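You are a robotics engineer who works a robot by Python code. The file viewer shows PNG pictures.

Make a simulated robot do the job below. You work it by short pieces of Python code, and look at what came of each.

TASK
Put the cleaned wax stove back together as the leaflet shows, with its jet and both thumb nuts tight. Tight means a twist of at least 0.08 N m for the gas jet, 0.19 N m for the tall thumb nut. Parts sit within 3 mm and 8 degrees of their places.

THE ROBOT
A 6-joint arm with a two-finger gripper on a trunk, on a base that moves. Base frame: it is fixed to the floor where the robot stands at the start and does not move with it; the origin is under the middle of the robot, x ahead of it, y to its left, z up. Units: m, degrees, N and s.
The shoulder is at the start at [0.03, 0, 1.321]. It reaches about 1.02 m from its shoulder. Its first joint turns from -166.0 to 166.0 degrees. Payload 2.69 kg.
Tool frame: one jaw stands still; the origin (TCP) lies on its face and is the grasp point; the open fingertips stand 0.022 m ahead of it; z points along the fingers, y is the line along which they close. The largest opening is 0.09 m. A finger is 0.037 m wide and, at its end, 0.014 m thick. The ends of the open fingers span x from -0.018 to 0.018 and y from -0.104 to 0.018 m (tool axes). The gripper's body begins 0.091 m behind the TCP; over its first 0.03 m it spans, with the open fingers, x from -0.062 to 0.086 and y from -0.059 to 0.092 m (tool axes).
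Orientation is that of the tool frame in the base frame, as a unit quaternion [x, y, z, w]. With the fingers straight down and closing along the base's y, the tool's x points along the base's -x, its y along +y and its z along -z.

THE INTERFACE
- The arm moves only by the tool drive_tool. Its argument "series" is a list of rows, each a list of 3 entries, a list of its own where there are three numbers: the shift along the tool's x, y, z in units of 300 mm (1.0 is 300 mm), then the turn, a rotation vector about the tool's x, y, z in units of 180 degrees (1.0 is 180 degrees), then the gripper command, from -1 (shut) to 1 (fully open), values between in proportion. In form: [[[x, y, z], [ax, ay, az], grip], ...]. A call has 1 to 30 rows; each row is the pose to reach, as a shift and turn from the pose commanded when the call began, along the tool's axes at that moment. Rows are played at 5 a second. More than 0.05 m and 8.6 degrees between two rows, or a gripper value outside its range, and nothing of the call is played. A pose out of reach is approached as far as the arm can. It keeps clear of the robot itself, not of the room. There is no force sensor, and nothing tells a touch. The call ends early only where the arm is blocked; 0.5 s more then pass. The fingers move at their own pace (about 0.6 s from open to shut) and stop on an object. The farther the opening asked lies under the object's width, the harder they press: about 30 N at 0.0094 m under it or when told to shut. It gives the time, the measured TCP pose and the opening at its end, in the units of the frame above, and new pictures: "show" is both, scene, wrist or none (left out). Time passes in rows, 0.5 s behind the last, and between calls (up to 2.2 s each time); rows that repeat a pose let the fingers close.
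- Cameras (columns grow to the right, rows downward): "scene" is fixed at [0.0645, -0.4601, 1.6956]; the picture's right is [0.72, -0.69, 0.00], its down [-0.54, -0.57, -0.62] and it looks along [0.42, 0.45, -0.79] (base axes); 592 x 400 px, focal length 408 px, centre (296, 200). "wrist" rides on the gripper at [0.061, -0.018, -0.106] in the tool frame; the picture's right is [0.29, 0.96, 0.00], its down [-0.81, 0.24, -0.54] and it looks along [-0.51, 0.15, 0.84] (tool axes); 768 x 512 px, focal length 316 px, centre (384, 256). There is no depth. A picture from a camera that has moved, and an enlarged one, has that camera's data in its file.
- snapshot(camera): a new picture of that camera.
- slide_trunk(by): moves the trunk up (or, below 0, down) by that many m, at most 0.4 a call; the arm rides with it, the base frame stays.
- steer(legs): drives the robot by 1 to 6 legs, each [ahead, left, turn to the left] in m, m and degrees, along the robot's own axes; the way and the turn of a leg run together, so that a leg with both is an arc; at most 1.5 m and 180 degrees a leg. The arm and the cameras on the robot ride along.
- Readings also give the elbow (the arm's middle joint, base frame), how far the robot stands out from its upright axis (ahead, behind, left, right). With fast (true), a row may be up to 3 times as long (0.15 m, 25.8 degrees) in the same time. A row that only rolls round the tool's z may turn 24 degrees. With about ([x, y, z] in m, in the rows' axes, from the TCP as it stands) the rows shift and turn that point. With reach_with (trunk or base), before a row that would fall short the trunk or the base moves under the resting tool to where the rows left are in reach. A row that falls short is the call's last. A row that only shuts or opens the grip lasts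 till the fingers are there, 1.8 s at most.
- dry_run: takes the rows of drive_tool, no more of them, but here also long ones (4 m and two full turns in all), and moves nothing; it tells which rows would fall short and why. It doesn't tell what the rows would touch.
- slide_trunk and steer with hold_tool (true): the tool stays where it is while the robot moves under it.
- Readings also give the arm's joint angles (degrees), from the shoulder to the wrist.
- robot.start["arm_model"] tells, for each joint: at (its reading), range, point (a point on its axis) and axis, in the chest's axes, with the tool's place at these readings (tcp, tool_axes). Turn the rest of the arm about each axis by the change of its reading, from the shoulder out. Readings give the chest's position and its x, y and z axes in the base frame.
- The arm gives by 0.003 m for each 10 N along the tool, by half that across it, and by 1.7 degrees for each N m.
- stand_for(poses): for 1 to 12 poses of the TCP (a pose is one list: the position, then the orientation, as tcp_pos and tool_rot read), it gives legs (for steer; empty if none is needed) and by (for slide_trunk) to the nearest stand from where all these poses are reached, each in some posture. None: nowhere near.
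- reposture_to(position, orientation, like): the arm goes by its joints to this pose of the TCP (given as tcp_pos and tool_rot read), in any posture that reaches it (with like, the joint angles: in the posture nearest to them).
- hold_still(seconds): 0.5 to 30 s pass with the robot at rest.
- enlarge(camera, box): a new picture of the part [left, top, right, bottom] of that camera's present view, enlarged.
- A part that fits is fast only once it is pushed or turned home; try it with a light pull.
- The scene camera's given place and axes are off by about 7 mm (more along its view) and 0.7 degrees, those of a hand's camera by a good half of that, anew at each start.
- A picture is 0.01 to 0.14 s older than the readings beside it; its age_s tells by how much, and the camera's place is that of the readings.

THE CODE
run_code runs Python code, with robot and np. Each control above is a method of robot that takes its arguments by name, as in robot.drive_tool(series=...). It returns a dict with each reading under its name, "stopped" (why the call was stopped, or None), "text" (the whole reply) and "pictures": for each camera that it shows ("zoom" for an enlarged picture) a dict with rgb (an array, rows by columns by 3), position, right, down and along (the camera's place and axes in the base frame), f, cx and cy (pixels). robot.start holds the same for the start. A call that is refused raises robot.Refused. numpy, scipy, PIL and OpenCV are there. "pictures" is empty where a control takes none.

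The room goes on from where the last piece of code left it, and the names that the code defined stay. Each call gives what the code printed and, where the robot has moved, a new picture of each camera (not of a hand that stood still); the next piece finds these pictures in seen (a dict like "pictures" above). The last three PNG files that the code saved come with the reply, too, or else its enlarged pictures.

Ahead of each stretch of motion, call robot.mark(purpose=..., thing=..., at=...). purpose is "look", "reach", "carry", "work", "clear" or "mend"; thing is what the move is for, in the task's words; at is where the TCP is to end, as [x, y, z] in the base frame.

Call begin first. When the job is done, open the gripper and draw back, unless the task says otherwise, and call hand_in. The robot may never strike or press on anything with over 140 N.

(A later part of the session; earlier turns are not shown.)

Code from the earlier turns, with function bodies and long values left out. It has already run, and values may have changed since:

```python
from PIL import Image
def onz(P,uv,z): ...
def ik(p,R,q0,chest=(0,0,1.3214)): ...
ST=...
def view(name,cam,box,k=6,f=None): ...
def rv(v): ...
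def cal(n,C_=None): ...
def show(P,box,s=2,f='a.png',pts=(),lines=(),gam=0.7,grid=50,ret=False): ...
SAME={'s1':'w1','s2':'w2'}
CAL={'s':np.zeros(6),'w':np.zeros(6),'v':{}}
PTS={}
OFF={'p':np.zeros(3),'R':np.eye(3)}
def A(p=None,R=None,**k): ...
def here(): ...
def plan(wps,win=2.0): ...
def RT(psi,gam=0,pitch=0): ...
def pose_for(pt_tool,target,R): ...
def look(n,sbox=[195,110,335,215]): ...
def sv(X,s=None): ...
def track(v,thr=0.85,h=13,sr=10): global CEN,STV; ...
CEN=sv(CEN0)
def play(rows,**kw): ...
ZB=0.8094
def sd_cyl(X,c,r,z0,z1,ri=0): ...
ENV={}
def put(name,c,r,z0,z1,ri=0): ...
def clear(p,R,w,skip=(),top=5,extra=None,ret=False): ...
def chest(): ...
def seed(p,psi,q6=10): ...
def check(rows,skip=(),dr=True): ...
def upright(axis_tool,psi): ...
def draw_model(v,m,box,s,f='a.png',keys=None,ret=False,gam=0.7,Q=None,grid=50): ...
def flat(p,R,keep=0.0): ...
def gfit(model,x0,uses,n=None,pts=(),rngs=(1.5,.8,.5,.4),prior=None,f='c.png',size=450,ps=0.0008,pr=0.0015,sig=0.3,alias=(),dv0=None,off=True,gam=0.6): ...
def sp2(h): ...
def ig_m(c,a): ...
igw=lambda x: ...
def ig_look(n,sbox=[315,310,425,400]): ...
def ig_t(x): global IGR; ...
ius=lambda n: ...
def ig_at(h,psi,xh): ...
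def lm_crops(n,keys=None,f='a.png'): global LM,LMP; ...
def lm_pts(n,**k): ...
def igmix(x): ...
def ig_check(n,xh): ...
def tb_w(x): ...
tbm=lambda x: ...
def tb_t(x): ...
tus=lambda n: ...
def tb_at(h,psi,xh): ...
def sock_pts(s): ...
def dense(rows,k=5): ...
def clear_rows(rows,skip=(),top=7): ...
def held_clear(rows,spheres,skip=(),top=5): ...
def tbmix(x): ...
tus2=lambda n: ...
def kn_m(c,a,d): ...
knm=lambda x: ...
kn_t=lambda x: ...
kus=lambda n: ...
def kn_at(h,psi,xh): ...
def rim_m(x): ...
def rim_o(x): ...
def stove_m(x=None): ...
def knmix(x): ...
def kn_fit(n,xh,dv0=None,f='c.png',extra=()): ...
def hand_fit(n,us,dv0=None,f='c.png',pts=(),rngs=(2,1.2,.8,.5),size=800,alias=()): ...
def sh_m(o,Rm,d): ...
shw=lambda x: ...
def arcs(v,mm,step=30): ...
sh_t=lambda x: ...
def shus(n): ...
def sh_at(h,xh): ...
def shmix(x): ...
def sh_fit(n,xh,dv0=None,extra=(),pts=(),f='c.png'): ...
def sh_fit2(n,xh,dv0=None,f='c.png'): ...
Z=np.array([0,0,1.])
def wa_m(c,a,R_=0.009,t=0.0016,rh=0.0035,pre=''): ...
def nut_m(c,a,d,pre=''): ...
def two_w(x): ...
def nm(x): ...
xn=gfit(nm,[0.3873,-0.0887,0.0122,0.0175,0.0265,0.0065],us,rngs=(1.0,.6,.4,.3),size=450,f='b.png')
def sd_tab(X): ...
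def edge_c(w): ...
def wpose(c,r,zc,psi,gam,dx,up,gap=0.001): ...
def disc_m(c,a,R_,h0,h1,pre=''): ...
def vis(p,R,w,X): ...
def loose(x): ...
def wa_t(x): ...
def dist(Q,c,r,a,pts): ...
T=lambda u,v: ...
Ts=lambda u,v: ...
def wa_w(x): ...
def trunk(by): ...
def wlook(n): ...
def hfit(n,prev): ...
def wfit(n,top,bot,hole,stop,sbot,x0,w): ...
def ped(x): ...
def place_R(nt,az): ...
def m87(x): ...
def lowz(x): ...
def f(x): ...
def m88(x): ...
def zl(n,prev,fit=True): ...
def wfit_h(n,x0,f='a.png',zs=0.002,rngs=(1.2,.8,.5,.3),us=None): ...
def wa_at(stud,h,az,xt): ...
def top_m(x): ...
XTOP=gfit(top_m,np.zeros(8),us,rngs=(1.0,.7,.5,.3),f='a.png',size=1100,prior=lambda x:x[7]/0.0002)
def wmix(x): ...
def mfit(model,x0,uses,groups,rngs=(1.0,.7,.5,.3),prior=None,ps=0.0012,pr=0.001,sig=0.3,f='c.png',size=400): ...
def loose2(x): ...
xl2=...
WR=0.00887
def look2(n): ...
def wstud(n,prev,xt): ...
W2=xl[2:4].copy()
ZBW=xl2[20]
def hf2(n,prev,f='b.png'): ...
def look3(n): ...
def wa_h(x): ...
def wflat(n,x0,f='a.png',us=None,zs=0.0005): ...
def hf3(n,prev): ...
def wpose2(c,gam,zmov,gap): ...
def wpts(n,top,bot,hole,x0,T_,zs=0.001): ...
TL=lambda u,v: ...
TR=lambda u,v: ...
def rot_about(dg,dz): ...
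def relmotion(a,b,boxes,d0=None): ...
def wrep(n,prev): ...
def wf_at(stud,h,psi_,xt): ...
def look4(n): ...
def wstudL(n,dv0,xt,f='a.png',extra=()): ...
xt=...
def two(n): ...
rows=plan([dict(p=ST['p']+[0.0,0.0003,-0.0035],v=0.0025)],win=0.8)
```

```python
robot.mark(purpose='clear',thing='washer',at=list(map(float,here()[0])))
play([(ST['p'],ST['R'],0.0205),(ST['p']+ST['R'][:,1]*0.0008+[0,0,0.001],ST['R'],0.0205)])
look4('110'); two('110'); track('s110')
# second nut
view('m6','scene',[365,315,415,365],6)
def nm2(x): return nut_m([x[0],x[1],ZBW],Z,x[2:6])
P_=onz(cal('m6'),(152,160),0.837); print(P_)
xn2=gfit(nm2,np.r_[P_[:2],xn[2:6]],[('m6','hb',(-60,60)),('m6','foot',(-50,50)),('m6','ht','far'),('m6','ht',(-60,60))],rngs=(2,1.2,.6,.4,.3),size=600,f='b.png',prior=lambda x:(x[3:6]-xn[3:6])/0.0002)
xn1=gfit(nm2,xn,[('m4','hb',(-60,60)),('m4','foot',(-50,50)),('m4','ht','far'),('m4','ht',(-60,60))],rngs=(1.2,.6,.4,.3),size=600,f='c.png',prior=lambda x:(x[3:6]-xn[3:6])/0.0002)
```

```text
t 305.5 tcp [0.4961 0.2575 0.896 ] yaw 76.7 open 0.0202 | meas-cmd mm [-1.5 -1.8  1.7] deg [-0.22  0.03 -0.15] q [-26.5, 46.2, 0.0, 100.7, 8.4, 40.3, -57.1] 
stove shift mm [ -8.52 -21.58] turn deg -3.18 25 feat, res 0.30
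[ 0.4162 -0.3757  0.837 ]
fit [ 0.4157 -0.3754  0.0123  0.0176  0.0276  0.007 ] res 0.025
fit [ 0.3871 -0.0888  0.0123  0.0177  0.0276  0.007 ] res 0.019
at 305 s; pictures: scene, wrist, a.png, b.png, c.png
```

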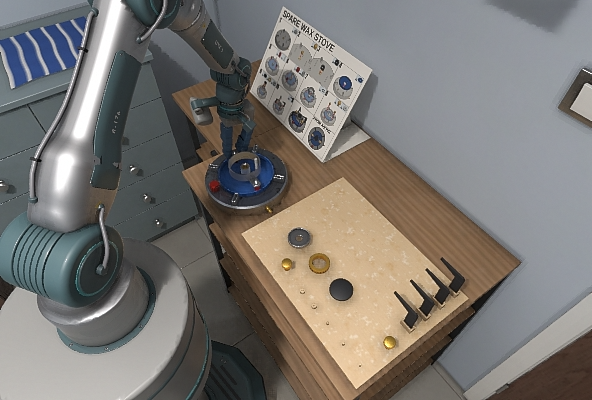

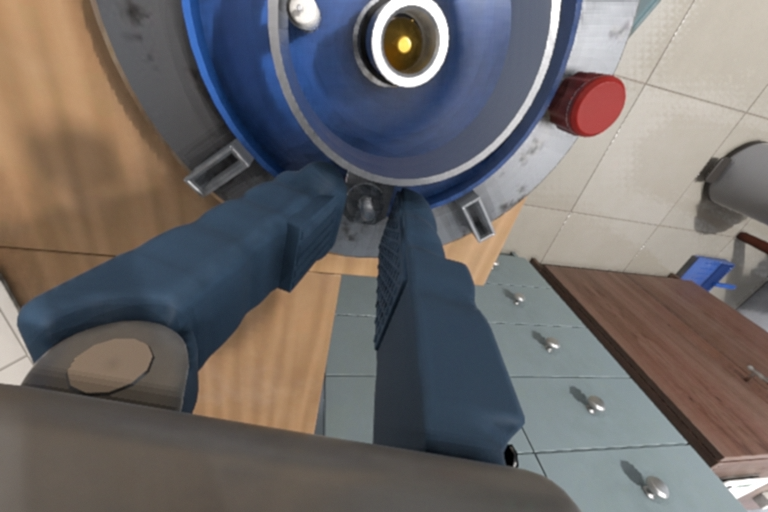

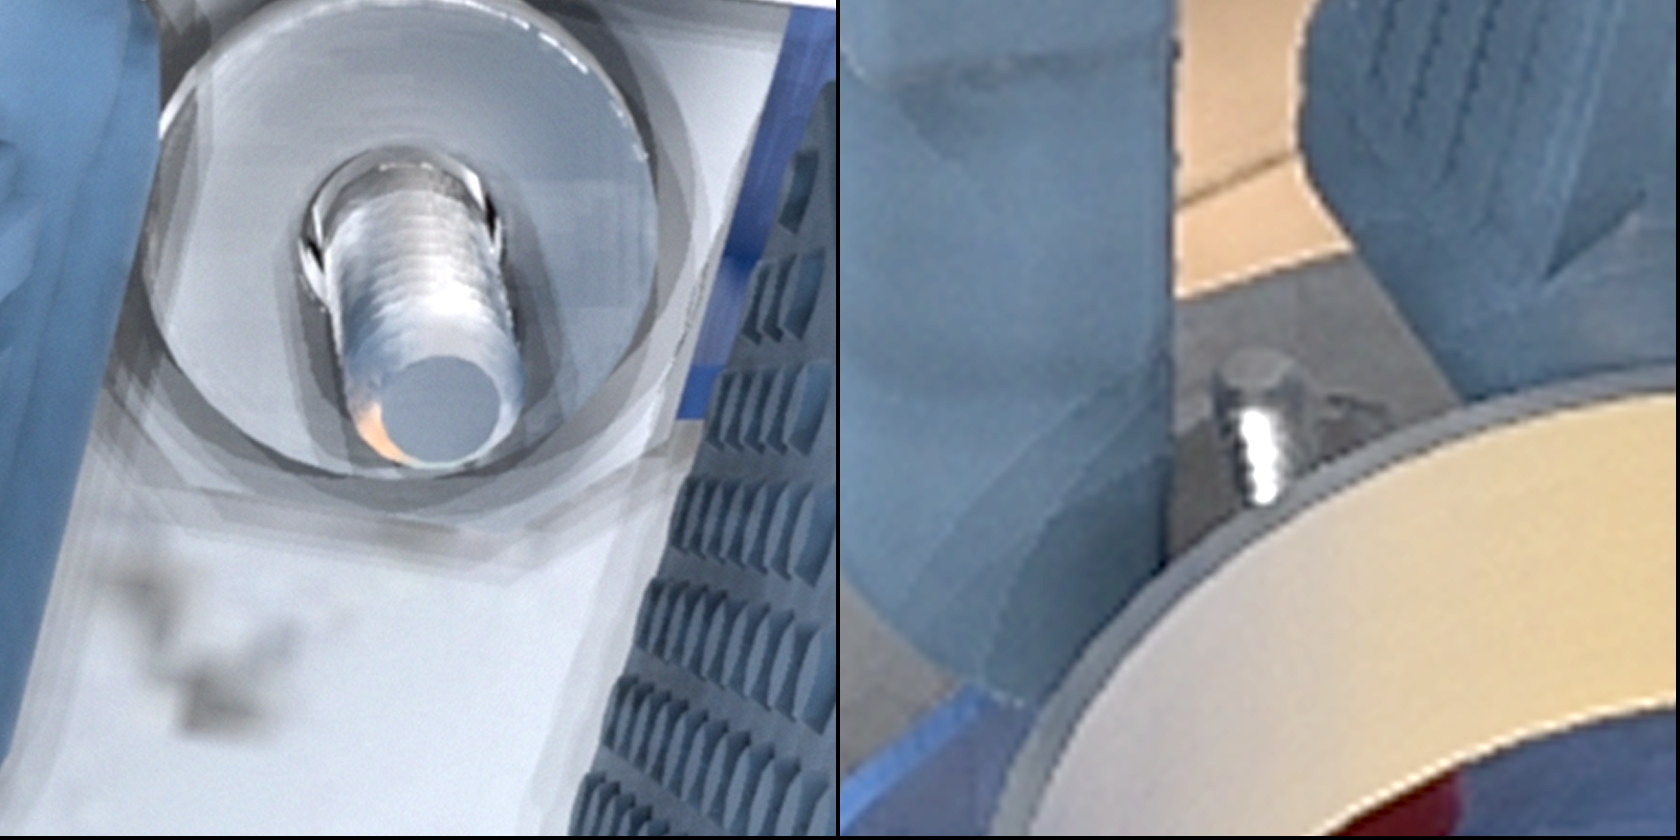

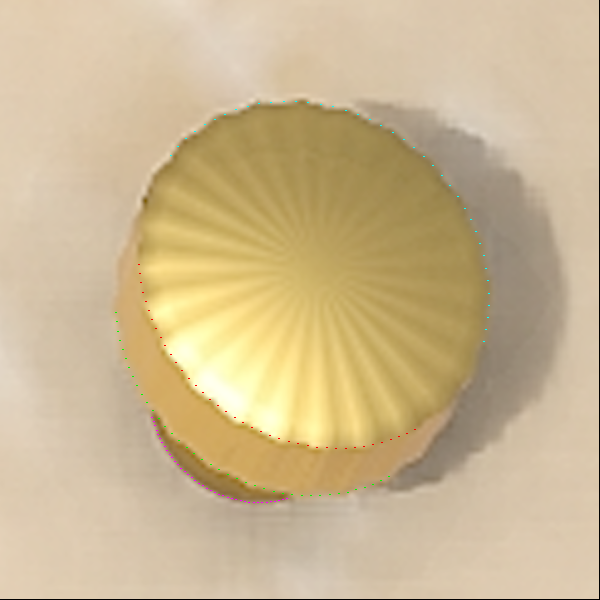

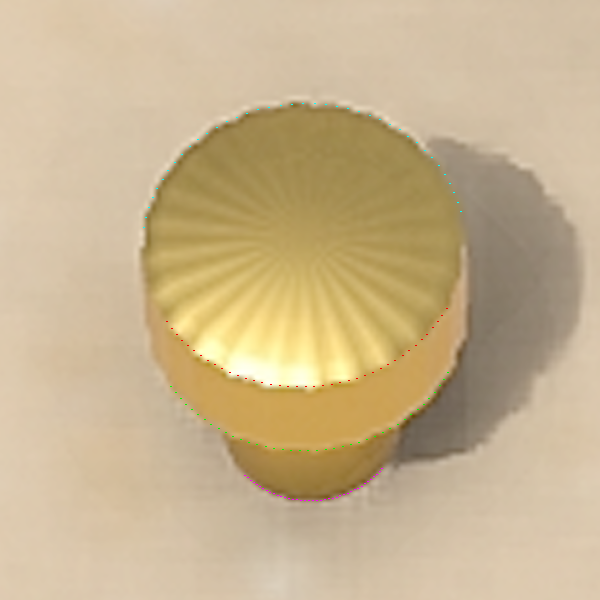

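```python
ND=np.array([0.0123,0.0177,0.0276,0.0070]); N1=xn1[:2].copy(); N2=xn2[:2].copy()
ENV.pop('w2',None); put('pg2',W2,0.0027,ZB,ZB+0.0136)
def put_nut(name,c,z0):
    c=tuple(c[:2]); ENV[name]=lambda X:np.minimum(sd_cyl(X,c,0.0125,z0+0.0177,z0+0.0277,0),sd_cyl(X,c,0.007,z0,z0+0.02,0))
put_nut('nut1',N1,ZBW); put_nut('nut2',N2,ZBW)
def npose(c,zfoot,psi_,dx,gap=0.0,ztop=0.0078):
    R=RT(psi_); return pose_for([dx,-(0.0123+gap),ztop],np.r_[c[:2],zfoot+ND[2]],R),R
for s_ in (45,60,79,95):
    p,R=npose(N1,ZBW,s_,-0.007,0.0015); a=A(p,R); print(s_,ik(a['p'],a['R'],seed(p,s_,10),chest())[0].round(0),vis(p,R,0.024,np.r_[N1,ZBW+0.027]),end=' '); clear(p,R,0.031,top=5)
for s_ in (55,65,79,90,100):
    p,R=npose(sv(PTS['studR']),CEN[2]+0.0278,s_,-0.007); a=A(p,R); print(s_,ik(a['p'],a['R'],seed(p,s_,10),chest())[0].round(0),vis(p,R,0.024,[sv(PTS['studR'])+[0,0,-0.01],sv(PTS['studR'])+[0,0,0.016]]),end=' '); clear(p,R,0.024,top=4)
```

```text
45 [ 14.  40.   0. 137.   0.   3. -59.] ['cam -21'] nut1/fixed 0.8  crown/bump 12.2  board/fixed 13.1  table/fixed 24.8  ped1/tip 30.7
60 [ 15.  40.   0. 137.   0.   3. -75.] ['cam -6'] nut1/fixed 0.8  crown/bump 11.7  board/fixed 13.1  table/fixed 24.8  bowl/tip 29.4
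79 [ 16.  40.   0. 137.   0.   4. -95.] ['fixed 0'] nut1/fixed 0.8  crown/bump 10.0  board/fixed 13.1  bowl/tip 22.0  table/fixed 24.8
95 [  16.   40.    0.  136.    0.    4. -111.] ['fixed -1'] nut1/fixed 0.8  crown/tip 11.8  board/fixed 13.1  bowl/bump 14.8  table/fixed 24.8
55 [-17.  36.   0. 121.   0.  23. -39.] ['fixed 12', 'cam 1'] ring/fixed 3.9  studR/fixed 9.2  tabs/fixed 14.5  spR/fixed 17.6
65 [-16.  36.   0. 122.   0.  23. -49.] ['fixed 8', 'fixed 8'] ring/fixed 7.4  studR/fixed 9.2  tabs/fixed 14.5  spR/fixed 17.6
79 [-16.  36.   0. 122.   0.  23. -63.] ['fixed 2', 'fixed 2'] studR/fixed 9.2  ring/tip 9.6  tabs/fixed 14.7  spR/fixed 17.6
90 [-15.  36.   0. 122.   0.  23. -75.] ['fixed -1', 'fixed -1'] ring/tip 5.0  studR/fixed 9.2  tabs/fixed 14.5  spR/fixed 17.6
100 [-15.  36.   0. 121.   0.  23. -85.] ['fixed -1', 'fixed -1'] ring/tip 1.0  studR/fixed 9.2  tabs/fixed 14.5  spR/fixed 17.6
at 305 s; pictures: none, as the robot has not moved
```

```python
p0,R0_=ST['p'],ST['R']
OFF['p']=np.array([0.0005,-0.0006,0.0008]); OFF['R']=np.eye(3)
psi=72; pg,Rg=npose(N1,ZBW,psi,-0.007,0.002); ph=pg+[0,0,0.022]
rows=plan([dict(p=p0+[0,0.002,0.022],v=0.012,w=0.0205),dict(p=p0+[-0.004,-0.01,0.058],v=0.03,w=0.0205),A([0.45,0.09,0.96],RT(74,3),w=0.032),A(ph+[0.002,0.012,0.045],Rg,w=0.032),A(ph,Rg,v=0.022,w=0.032)],win=2.0)
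check(rows)
play(rows[:4])
robot.mark(purpose='reach',thing='thumb nut',at=list(map(float,pg)))
play(rows[4:])
look('111',[255,230,335,310]); view('z111','wrist',[315,170,415,270],6); SAME['z111']='w111'
CAL['v']['w111']=CAL['v']['z111']=np.array([0.0005,0.001,0.0005,0,0,0])
def loose3(x=None):
    m=loose2(xl2); m.update(nut_m(np.r_[N1,ZBW],Z,ND,'n1')); m.update(nut_m(np.r_[N2,ZBW],Z,ND,'n2')); return m
draw_model('w111',loose3(),[0,0,1600,1100],1.0,f='a.png')
view('s111a','scene',[195,110,335,215],6); track('s111a'); show('s111a',[130,200,530,520],3,f='b.png',grid=0)
```

```text
16 rows; q min [-27.  27.   0. 100.  -1.   6. -86.] max [ 15.  46.   0. 138.   8.  44. -57.] end [ 15.  36.   0. 138.  -1.   6. -86.] max step [6. 3. 0. 6. 1. 4. 5.] err 0.0
path: tabs/fixed 4.4 @0.2  studL/fixed 5.8 @0.2  ring/tip 7.4 @0.2  spL/fixed 7.5 @0.2  nut1/fixed 7.8 @16.0  trayw/tip 17.2 @0.2  sock0/bump 23.3 @0.2
every row is in reach
t 306.7 tcp [0.4914 0.2442 0.9417] yaw 76.7 open 0.0202 | meas-cmd mm [-1.8 -3.1  1. ] deg [ 0.18 -0.21 -0.07] q [-25.4, 40.1, 0.0, 103.5, 8.0, 43.0, -57.6] 
t 310.0 tcp [ 0.3704 -0.0918  0.8676] yaw 72.2 open 0.0318 | meas-cmd mm [-0.5 -1.4  1.4] deg [-0.16  0.03  0.18] q [15.2, 36.5, 0.0, 137.8, -1.6, 5.5, -85.7] 
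stove shift mm [ -8.72 -21.23] turn deg -2.98 18 feat, res 0.27
at 310 s; pictures: scene, wrist, a.png, b.png
```

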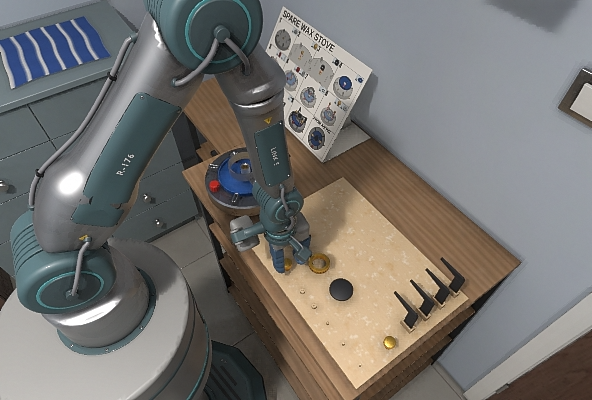

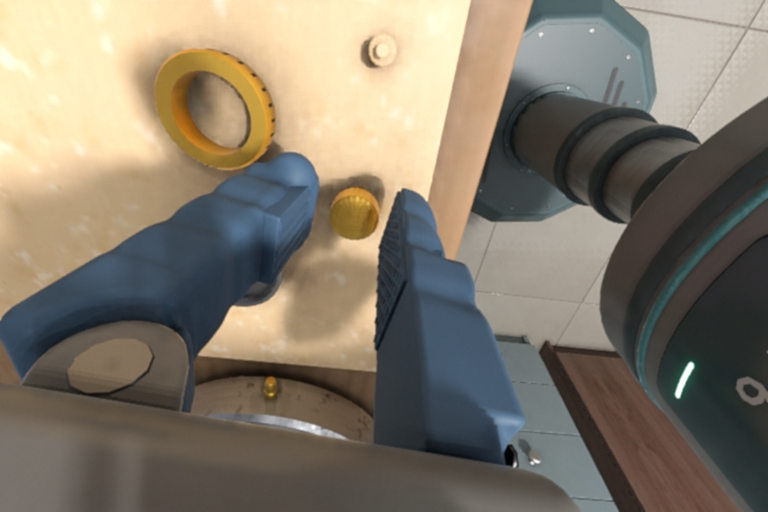

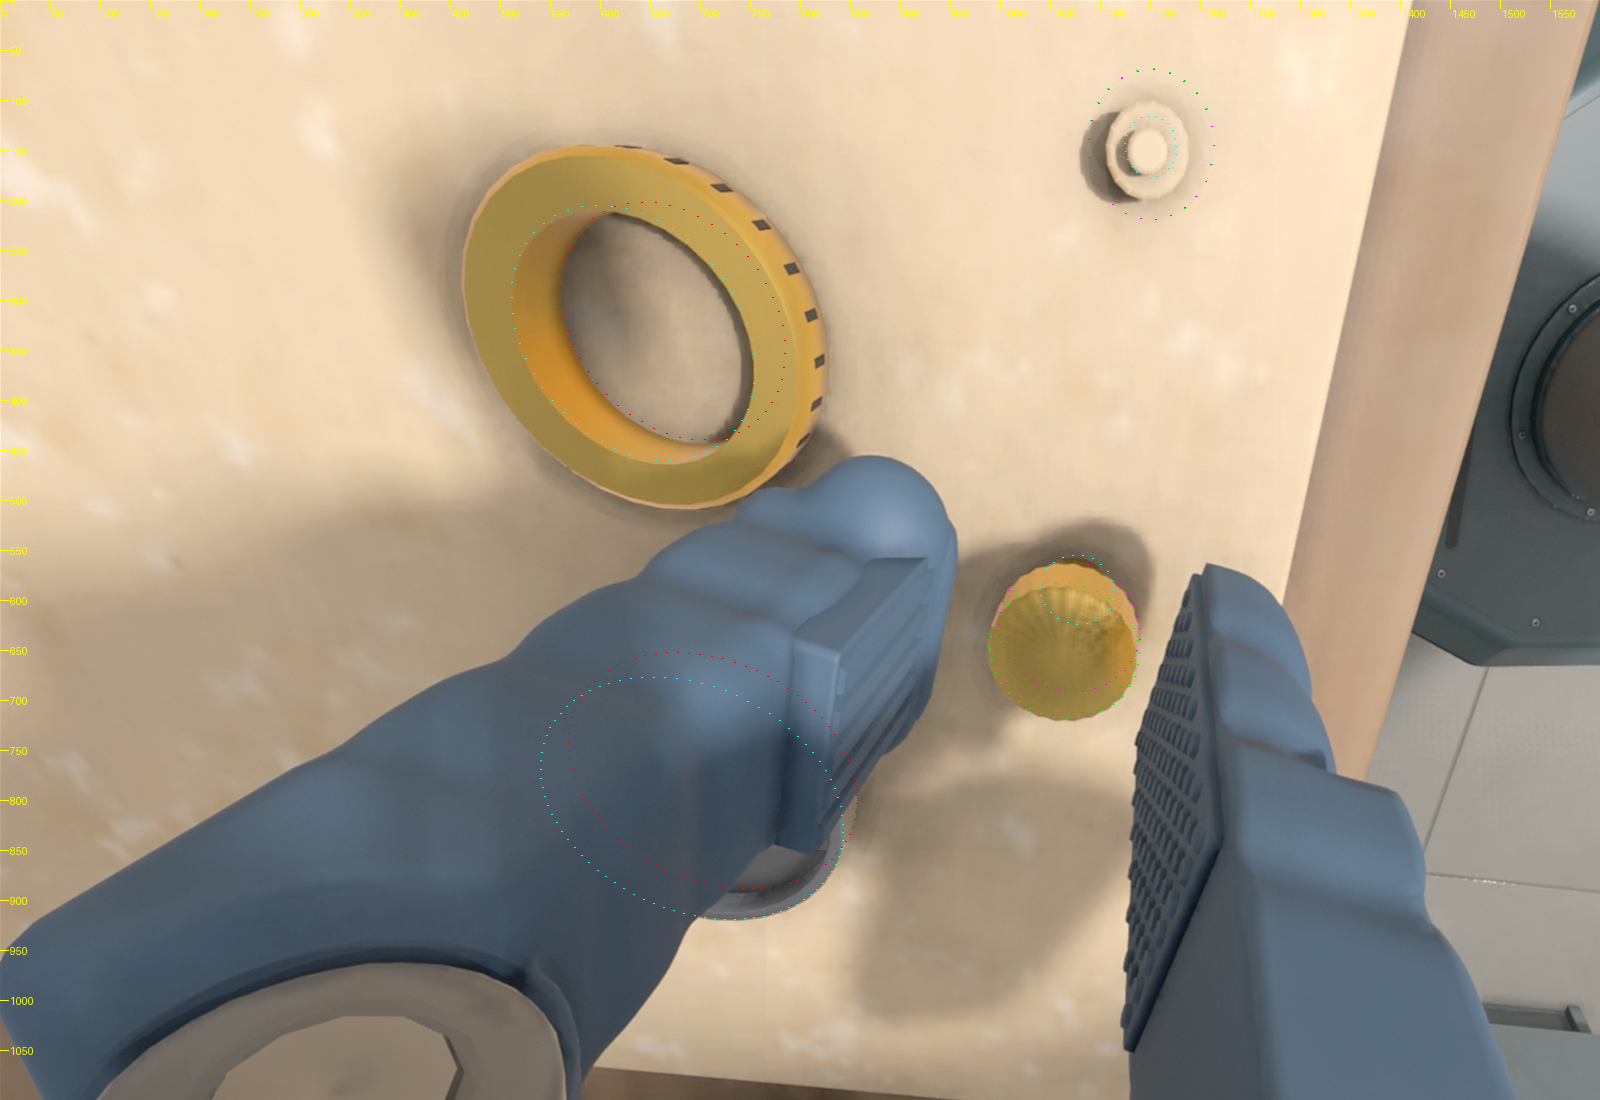

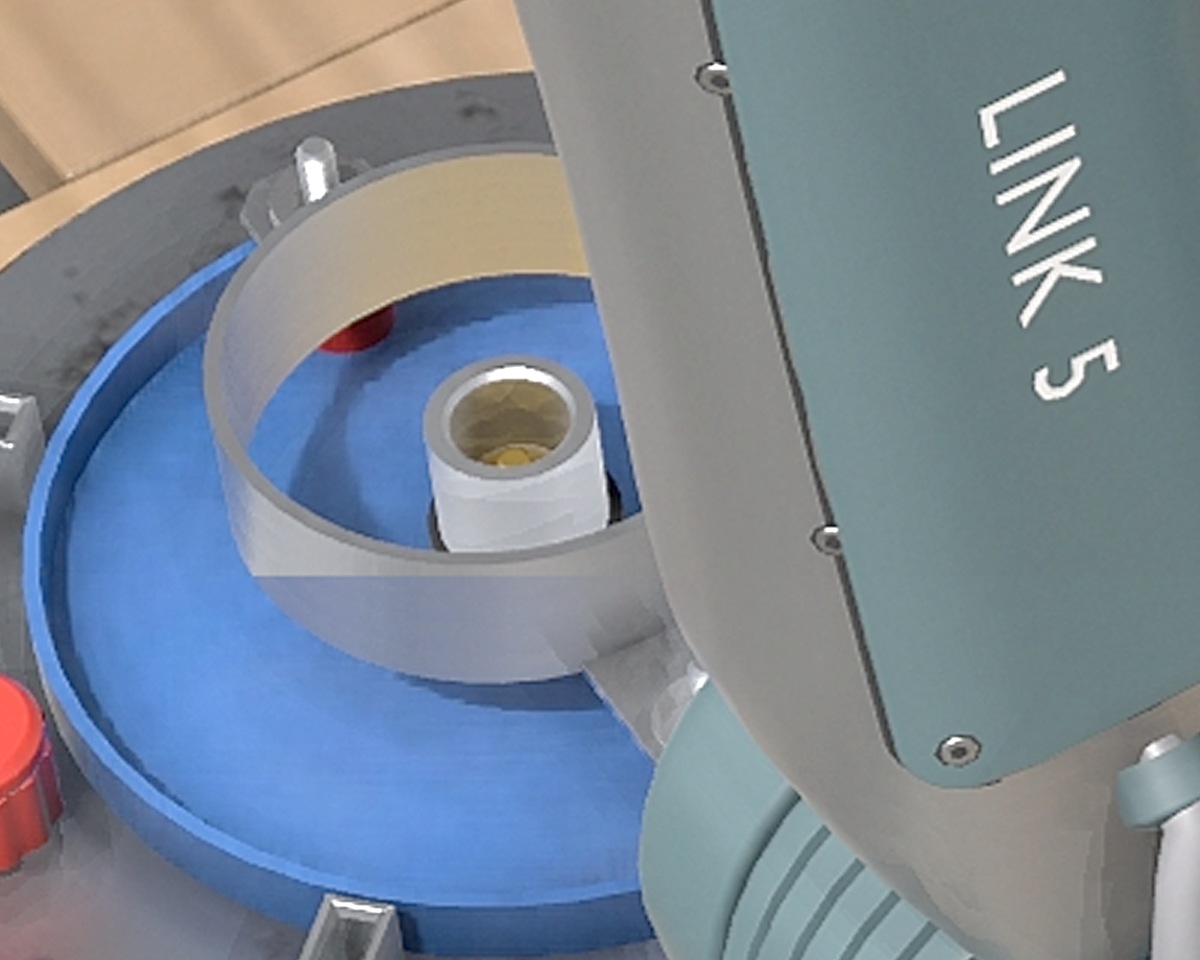

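```python
us=[('z111','n1ht',(80,280)),('z111','n1hb',(-50,50)),('w111','crin','all'),('w111','crinb',(110,250)),('w111','bowlt',(185,250))]
gfit(loose3,[0.],us,'111',dv0=CAL['v']['w111'],alias=['z111'],rngs=(1.2,.8,.5,.4),f='b.png',size=600,ps=0.0012,pr=0.001,prior=lambda x:x)
pg,Rg=npose(N1,ZBW,psi,-0.007,0.0006); Rg=flat(pg,Rg); print(pg-here()[0])
rows=plan([A(pg+RT(psi)[:,1]*0.001+[0,0,0.008],Rg,v=0.012),A(pg,Rg,v=0.006)],win=1.0)
rows+=[(rows[-1][0],rows[-1][1],w) for w in (0.0265,0.0225,0.0185,0.0185)]
check(rows); play(rows)
look('112',[255,230,335,310]); view('z112','wrist',[315,180,415,290],6); SAME['z112']='w112'
ims=[show('z112',[0,0,600,660],1.3,ret=True,grid=0),show('s112',[100,100,300,320],3.9,ret=True,grid=0)]
out=Image.new('RGB',(1560,858)); out.paste(ims[0],(0,0)); out.paste(ims[1],(780,0)); out.save('a.png')
```

```text
fit [0.] res 0.018 dv [-0.04  0.4   1.01] [ 0.    0.   -0.03]
OFF [-0.17 -1.61  1.77] [-0.15  0.06  0.14]
[ 0.002   0.0006 -0.023 ]
8 rows; q min [ 15.  37.   0. 137.  -3.   3. -85.] max [ 15.  40.   0. 138.  -2.   6. -84.] end [ 15.  40.   0. 137.  -3.   3. -84.] max step [0. 2. 0. 0. 0. 1. 1.] err 0.0
path: nut1/edge -6.0 @6.6  crown/bump 9.2 @4.0  board/fixed 13.0 @4.0  bowl/tip 23.5 @4.0  table/fixed 24.7 @4.0  ped1/tip 41.3 @6.6  pg1/tip 43.0 @6.6
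every row is in reach
t 312.4 tcp [ 0.3722 -0.09    0.8454] yaw 72.0 open 0.0234 | meas-cmd mm [-0.6 -0.2  2.2] deg [-0.06  0.11  0.16] q [14.8, 40.5, 0.0, 136.5, -2.5, 3.0, -84.3]
at 312 s; pictures: scene, wrist, b.png, a.png
```

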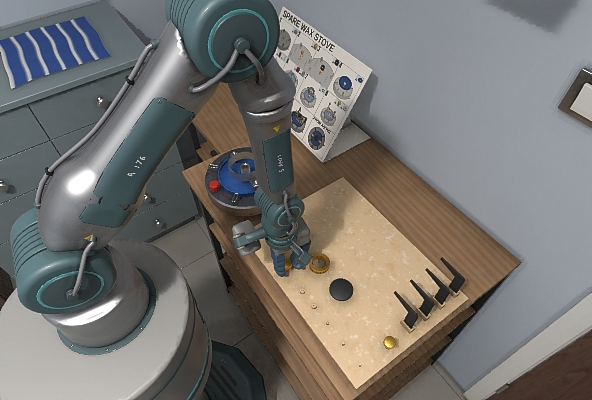

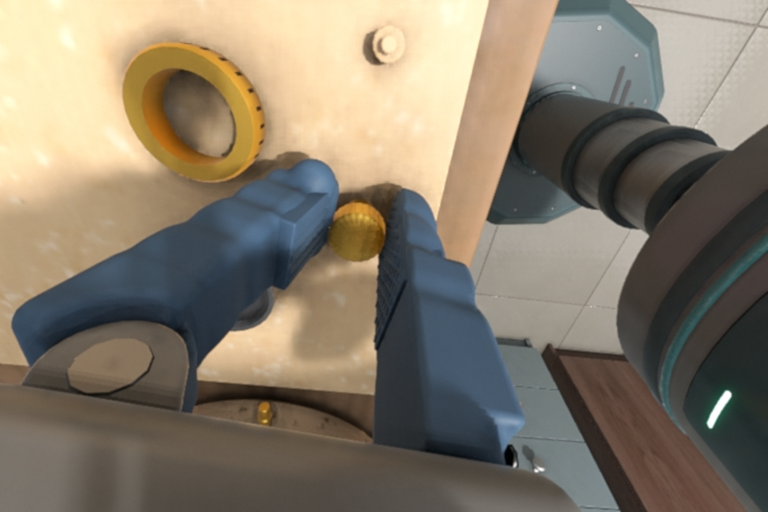

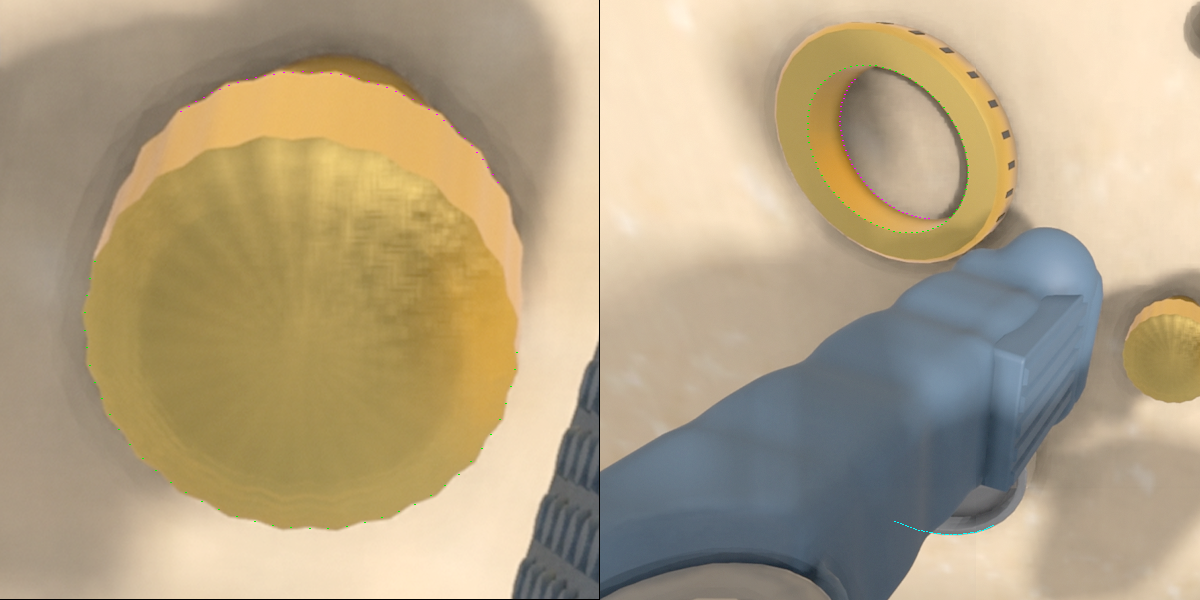

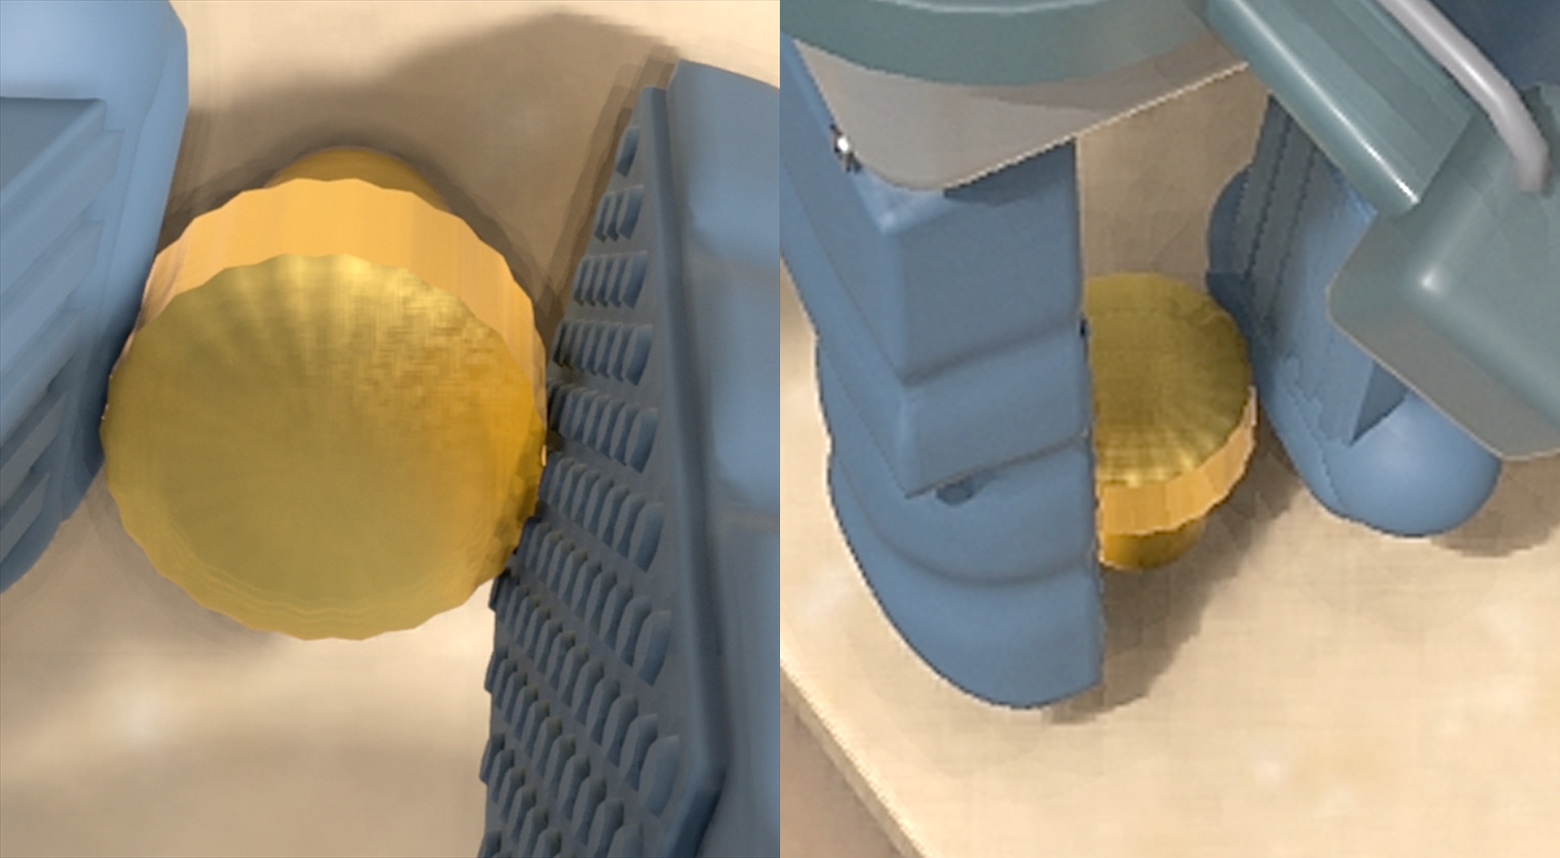

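```python
def nut_t(x): return nut_m(x[:3],rv([x[3],x[4],0])@np.array([0,0,-1.]),ND)
def npick(n,prev,which,lms):
    def mod(x):
        m=loose3(); m.update(nut_m(np.r_[x[:2],ZBW],Z,ND,'q')); return m
    z='z'+n; us=[(z,'qht',(110,250)),(z,'qhb',(-50,50)),(z,'qfoot',(-30,30)),(z,'qht',(-50,50))]+lms
    x=gfit(mod,which,us,n,dv0=CAL['v']['w'+prev],alias=[z],rngs=(1.6,1.2,.8,.5,.4),f='b.png',size=600,ps=0.0012,pr=0.001)
    p,R=cal('w'+n)['tool']; a=R.T@Z; xh=np.r_[R.T@(np.r_[x,ZBW]-p),a[1],-a[0]]; print('foot in tool',(xh[:3]*1e3).round(2),xh[3:].round(4),nut_t(xh)['ht'][2]-a); return xh
xh=npick('112','111',N1,[('w112','crin','all'),('w112','crinb',(110,250)),('w112','bowlt',(195,250)),('s112','qht',(60,170)),('s112','qhb',(0,60))])
def n_at(stud,h,psi_,xh):
    R=upright(nut_t(xh)['ht'][2],psi_); return pose_for(xh[:3],np.r_[sv(PTS[stud])[:2],CEN[2]+h],R),R
ENV.pop('nut1')
pp,Rp=n_at('studR',0.047,72,xh); p0,R0_=ST['p'],ST['R']
OFF['p']=np.array([0.0,-0.001,0.0008])
rows=plan([dict(p=p0+[0,0,0.02],v=0.012),dict(p=p0+[0.01,0.02,0.085],v=0.035),A(pp+[-0.012,-0.035,0.028],Rp),A(pp+[0,0,0.014],Rp,v=0.025),A(pp,Rp,v=0.012)],win=2.0)
check(rows); held_clear(rows,np.array([[*(xh[:3]-[0,0,0.005]),0.0085],[*(xh[:3]-[0,0,0.022]),0.0135]]),skip=('board','table'))
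robot.mark(purpose='carry',thing='thumb nut',at=list(map(float,n_at('studR',0.031,72,xh)[0])))
play(rows)
def look5(n): look(n); view('z'+n,'wrist',[315,170,415,280],6); SAME['z'+n]='w'+n
look5('113'); track('s113')
CAL['v']['w113']=CAL['v']['z113']=np.array([0,0.0005,0,0,0,0.])
def nmix(x):
    m=top_m(XTOP); m.update({'h'+k:v for k,v in nut_t(x).items()})
    for s in ('studR','studL'): m[s+'w']=(np.r_[sv(PTS[s])[:2],CEN[2]+0.0278],WR,Z)
    return m
m=nmix(xh)
ims=[draw_model('w113',m,[400,100,1700,1200],0.8,ret=True,keys=['r1','ttop','shtop','tbtop','studRt','studRw']),draw_model('s113',m,[260,300,480,520],4,ret=True,keys=['shtop','studRt','studRw'])]
out=Image.new('RGB',(1920,880)); out.paste(ims[0],(0,0)); out.paste(ims[1],(1040,0)); out.save('a.png')
for k in ('r1','ttop','shtop','tbtop'): print(k,end=' '); arcs('w113',m[k])
```

```text
fit [ 0.3867 -0.0887] res 0.031 dv [ 0.41 -0.41  0.05] [-0.01 -0.01  0.04]
OFF [ 0.65 -0.68  2.07] [-0.08  0.2   0.17]
foot in tool [ -5.87 -12.13  35.66] [ 0.0026 -0.0024] [-0. -0. -0.]
13 rows; q min [-16.  26.   0. 121.  -2.   4. -85.] max [ 15.  40.   0. 138.  -0.  27. -55.] end [-16.  34.   0. 121.  -0.  25. -55.] max step [6. 5. 0. 3. 1. 4. 6.] err 0.0
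path: board/fixed 12.2 @0.2  ring/fixed 13.5 @13.0  crown/bump 18.0 @0.2  studR/fixed 22.6 @13.0  table/fixed 23.9 @0.2  bowl/bump 30.1 @0.2  tabs/fixed 34.0 @13.0
every row is in reach
held: studR 3.5 @13.0  ring 11.2 @13.0  tabs 17.3 @13.0  spR 19.5 @13.0  trayw 33.1 @13.0
t 316.0 tcp [0.467  0.1251 0.9243] yaw 72.0 open 0.0234 | meas-cmd mm [ 1.  -2.5 -0.2] deg [-0.09 -0.05  0.19] q [-16.1, 33.8, 0.0, 121.6, -0.2, 24.4, -55.7] 
stove shift mm [ -8.71 -21.39] turn deg -3.04 19 feat, res 0.24
r1 -180 [1024. 1082.]; -150 [1210. 1073.]; -120 [1379.  997.]; -90 [1499.  852.]; -60 [1526.  649.]; -30 [1409.  431.]; 0 [1144.  295.]; 30 [840. 325.]; 60 [642. 500.]; 90 [604. 718.]; 120 [689. 903.]; 150 [ 842. 1026.]
ttop -180 [1027. 1038.]; -150 [1170. 1031.]; -120 [1294.  972.]; -90 [1376.  865.]; -60 [1384.  723.]; -30 [1292.  582.]; 0 [1112.  498.]; 30 [909. 515.]; 60 [768. 622.]; 90 [729. 767.]; 120 [780. 900.]; 150 [889. 994.]
shtop -180 [1028. 1070.]; -150 [1127. 1065.]; -120 [1211. 1025.]; -90 [1260.  957.]; -60 [1256.  871.]; -30 [1191.  792.]; 0 [1077.  747.]; 30 [952. 756.]; 60 [862. 815.]; 90 [832. 899.]; 120 [861. 980.]; 150 [ 933. 1041.]
tbtop -180 [1049.  925.]; -150 [1079.  923.]; -120 [1103.  910.]; -90 [1115.  888.]; -60 [1112.  864.]; -30 [1093.  843.]; 0 [1063.  832.]; 30 [1031.  834.]; 60 [1006.  849.]; 90 [995. 871.]; 120 [1001.  895.]; 150 [1020.  915.]
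at 316 s; pictures: scene, wrist, b.png, a.png
```

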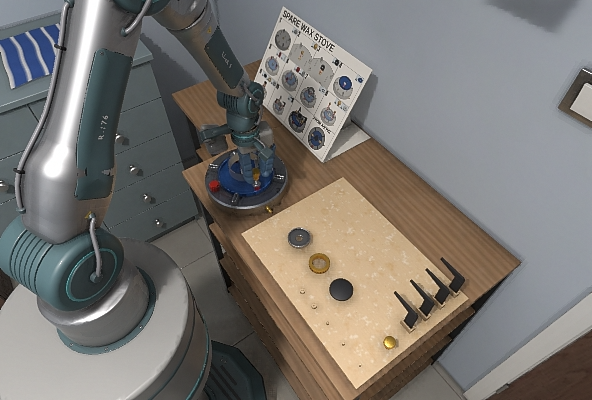

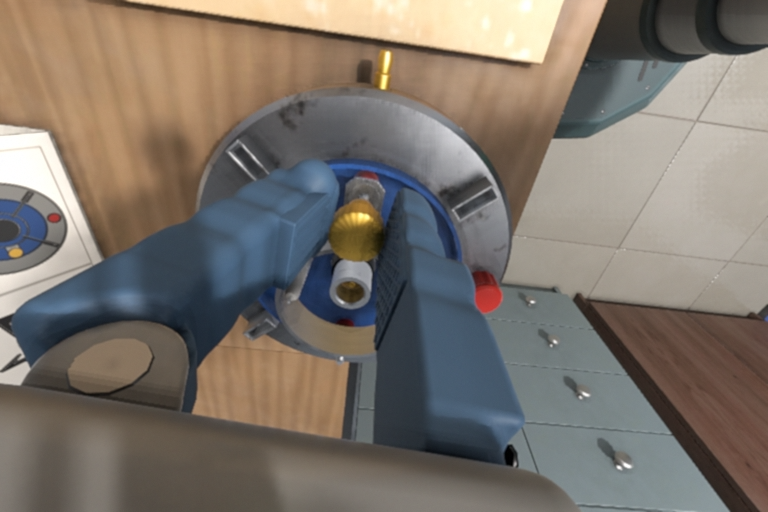

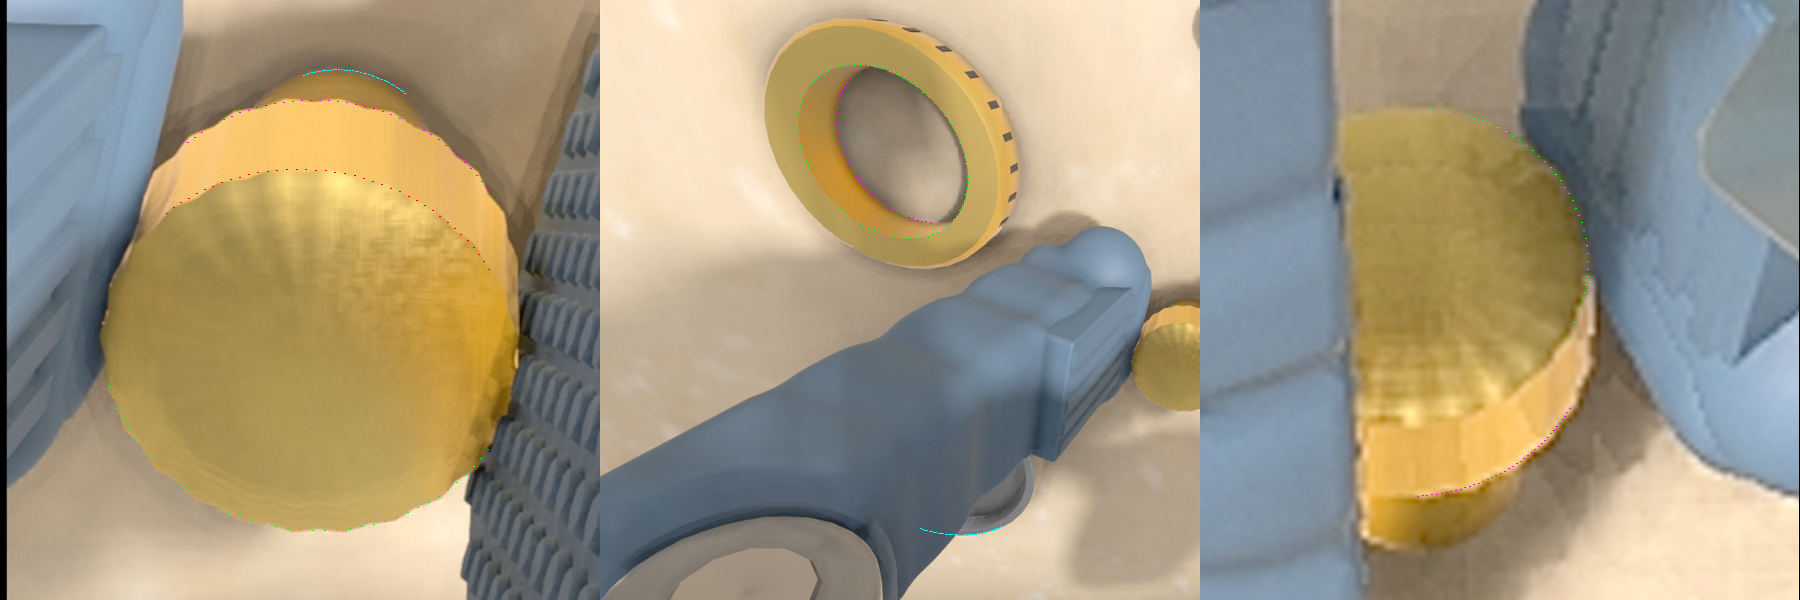

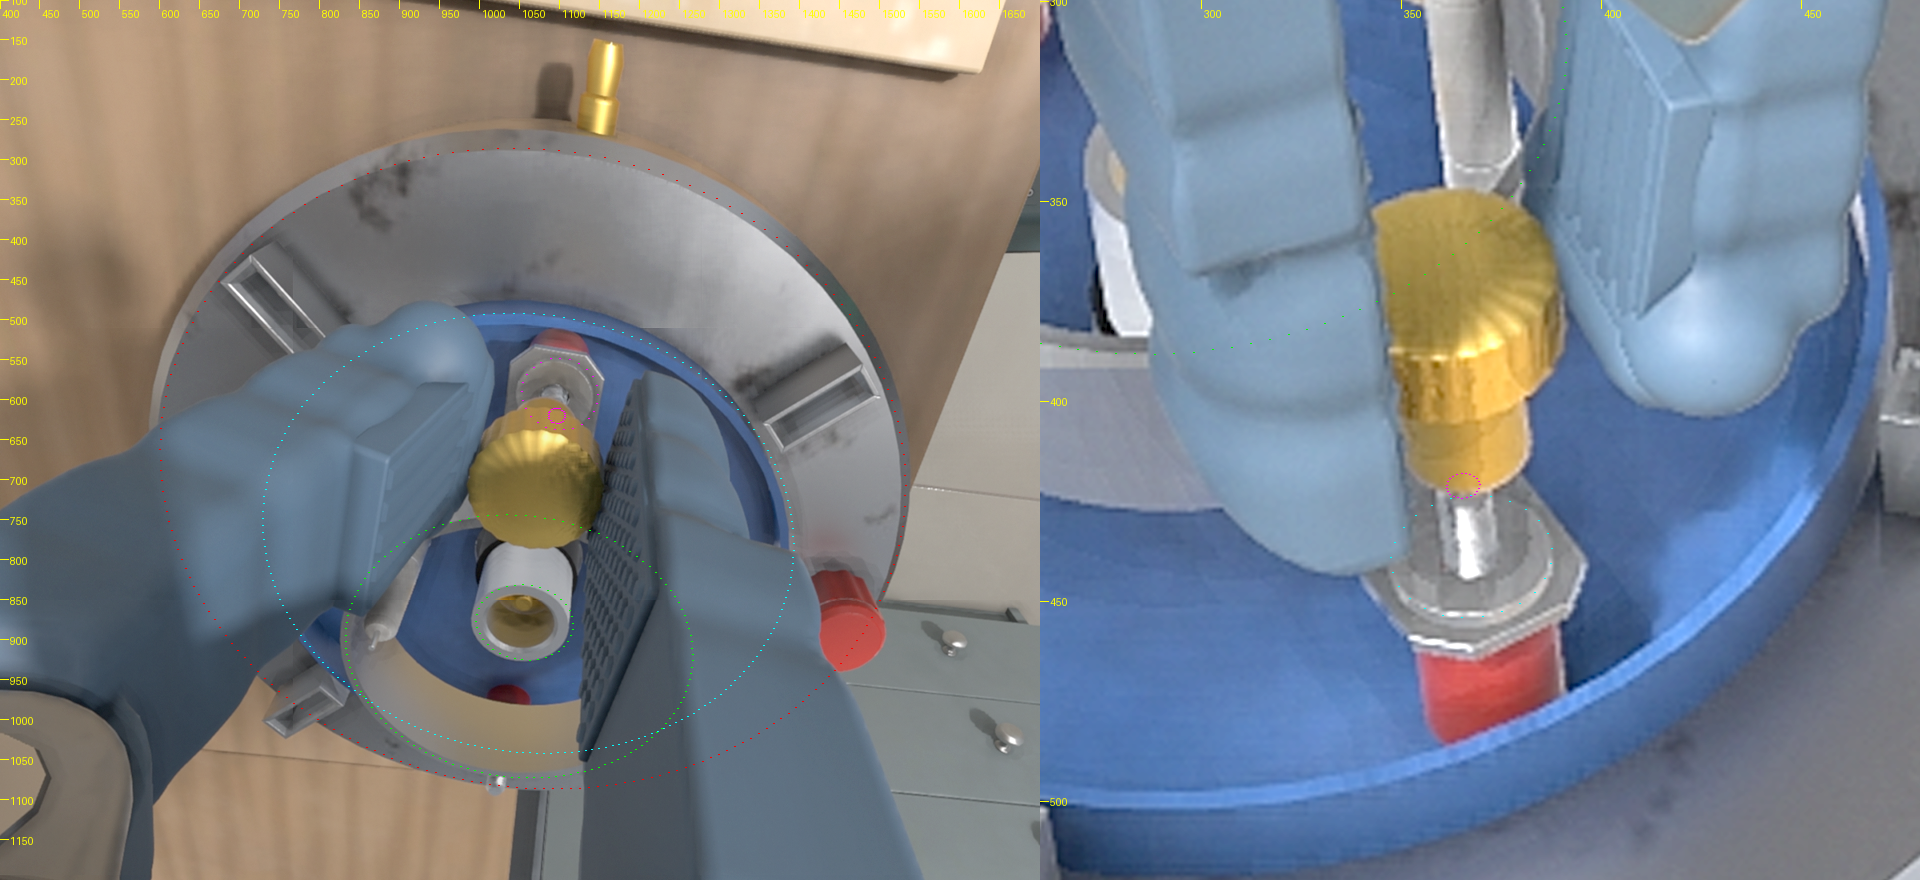

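```python
def nstudR(n,dv0,xh,f='a.png'):
    w='w'+n; z='t:z'+n; s='t:s'+n
    us=[(w,'tbtop',(80,280)),(w,'r1',(-85,55)),(w,'ttop',(-60,5)),(w,'shtop',(120,175)),(w,'studRw',(-60,60)),(z,'hht',(110,250)),(z,'hhb',(-50,50)),(z,'hfoot',(-30,30)),(s,'hht',(90,180)),(s,'hhb',(-10,60)),(s,'hfoot',(-30,70))]
    x=gfit(nmix,xh,us,n,dv0=dv0,alias=['z'+n],rngs=(1.6,1.2,.8,.5,.4),f=f,size=600,ps=0.0015,pr=0.002,prior=lambda x:np.r_[(x[:3]-xh[:3])/0.0003,(x[3:]-xh[3:])/0.01])
    p,R=cal(w)['tool']; print('foot - stud top',((p+R@x[:3]-sv(PTS['studR']))*1000).round(2),(R@nut_t(x)['ht'][2]).round(3)); clear(p,R,0.0234,top=4); return x
xh1=nstudR('113',np.array([-0.0005,0.0012,0.0005,0,0,0]),xh)
```

```text
fit [-0.0058 -0.0124  0.0356  0.0113  0.0019] res 0.037 dv [-1.23  0.27 -0.03] [ 0.   -0.01  0.  ]
OFF [ 0.47 -1.42 -0.28] [-0.08 -0.07  0.19]
foot - stud top [ 0.87 -0.44  6.45] [-0.012  0.007  1.   ]
ring/fixed 12.7  studR/fixed 21.4  tabs/fixed 32.9  spR/fixed 35.5
at 316 s; pictures: a.png
```

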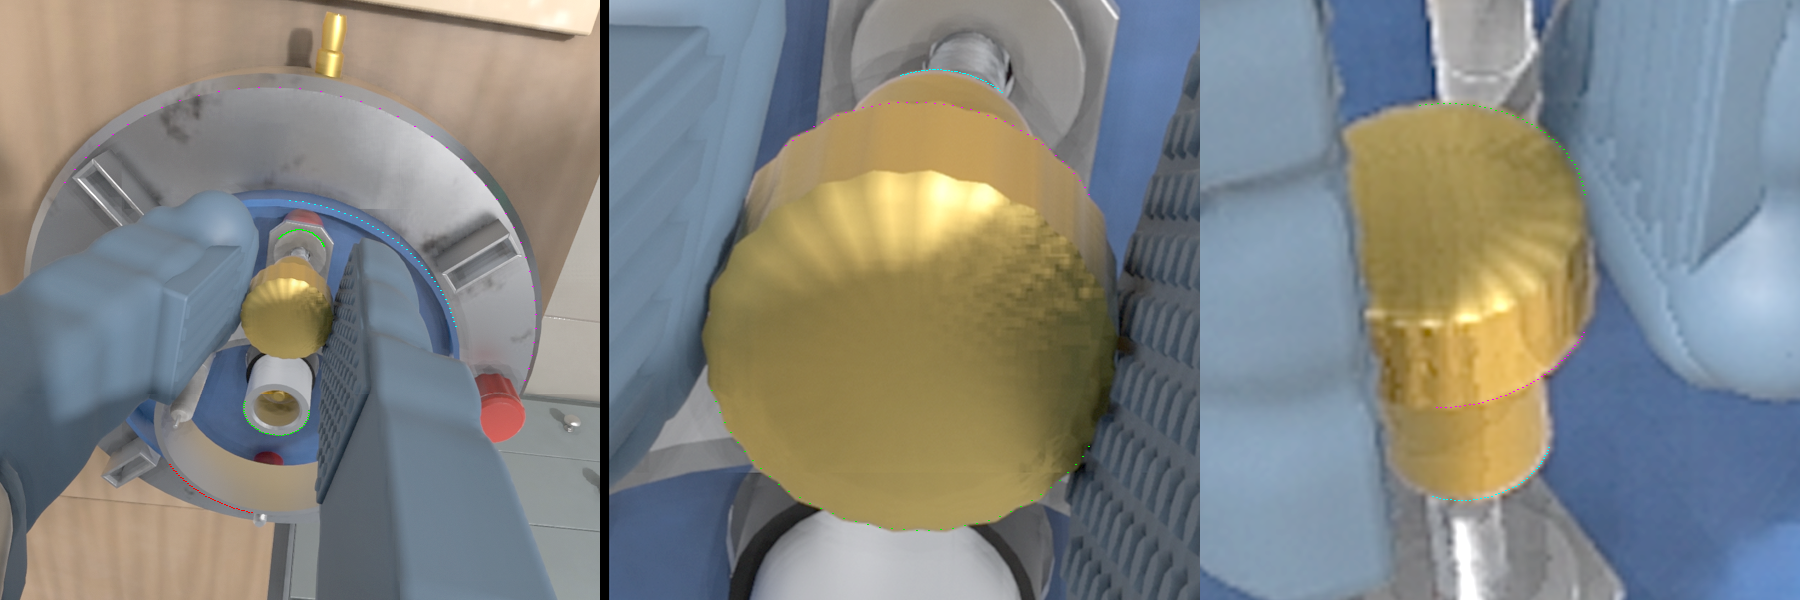

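```python
xh=(xh+xh1)/2
p1,R1=n_at('studR',0.0415,72,xh); p2,_=n_at('studR',0.0365,72,xh)
print(p2-here()[0])
rows=plan([A(p1,R1,v=0.004),A(p2,R1,v=0.003)],win=0.8); check(rows,dr=False); play(rows)
look5('114'); track('s114'); xh2=nstudR('114',CAL['v']['w113'],xh)
```

```text
[-0.0005  0.0002 -0.0094]
4 rows; q min [-16.  34.   0. 121.   0.  24. -56.] max [-16.  35.   0. 121.   0.  25. -56.] end [-16.  35.   0. 121.   0.  24. -56.] max step [0. 0. 0. 0. 0. 0. 0.] err 0.0
path: ring/fixed 8.0 @3.8  studR/fixed 13.9 @4.0  tabs/fixed 23.5 @4.0  spR/fixed 26.3 @4.0  trayw/fixed 37.7 @4.0  tube/fixed 41.2 @4.0  sock3/bump 47.5 @4.0
t 317.0 tcp [0.4651 0.1256 0.9162] yaw 72.0 open 0.0234 | meas-cmd mm [-0.4 -2.2  1.1] deg [-0.07 -0.22  0.22] q [-16.1, 34.8, 0.0, 121.6, 0.7, 23.6, -56.5] 
stove shift mm [ -8.66 -21.39] turn deg -3.05 19 feat, res 0.25
fit [-0.0057 -0.0124  0.0354  0.0129  0.0001] res 0.040 dv [-0.33  0.38 -0.02] [ 0.01 -0.03  0.01]
OFF [-0.21 -1.1   1.34] [-0.03 -0.19  0.2 ]
foot - stud top [-0.54  0.22 -1.34] [-0.008  0.001  1.   ]
ring/fixed 8.3  studR/fixed 15.6  tabs/fixed 25.2  spR/fixed 28.0
at 317 s; pictures: scene, wrist, a.png
```

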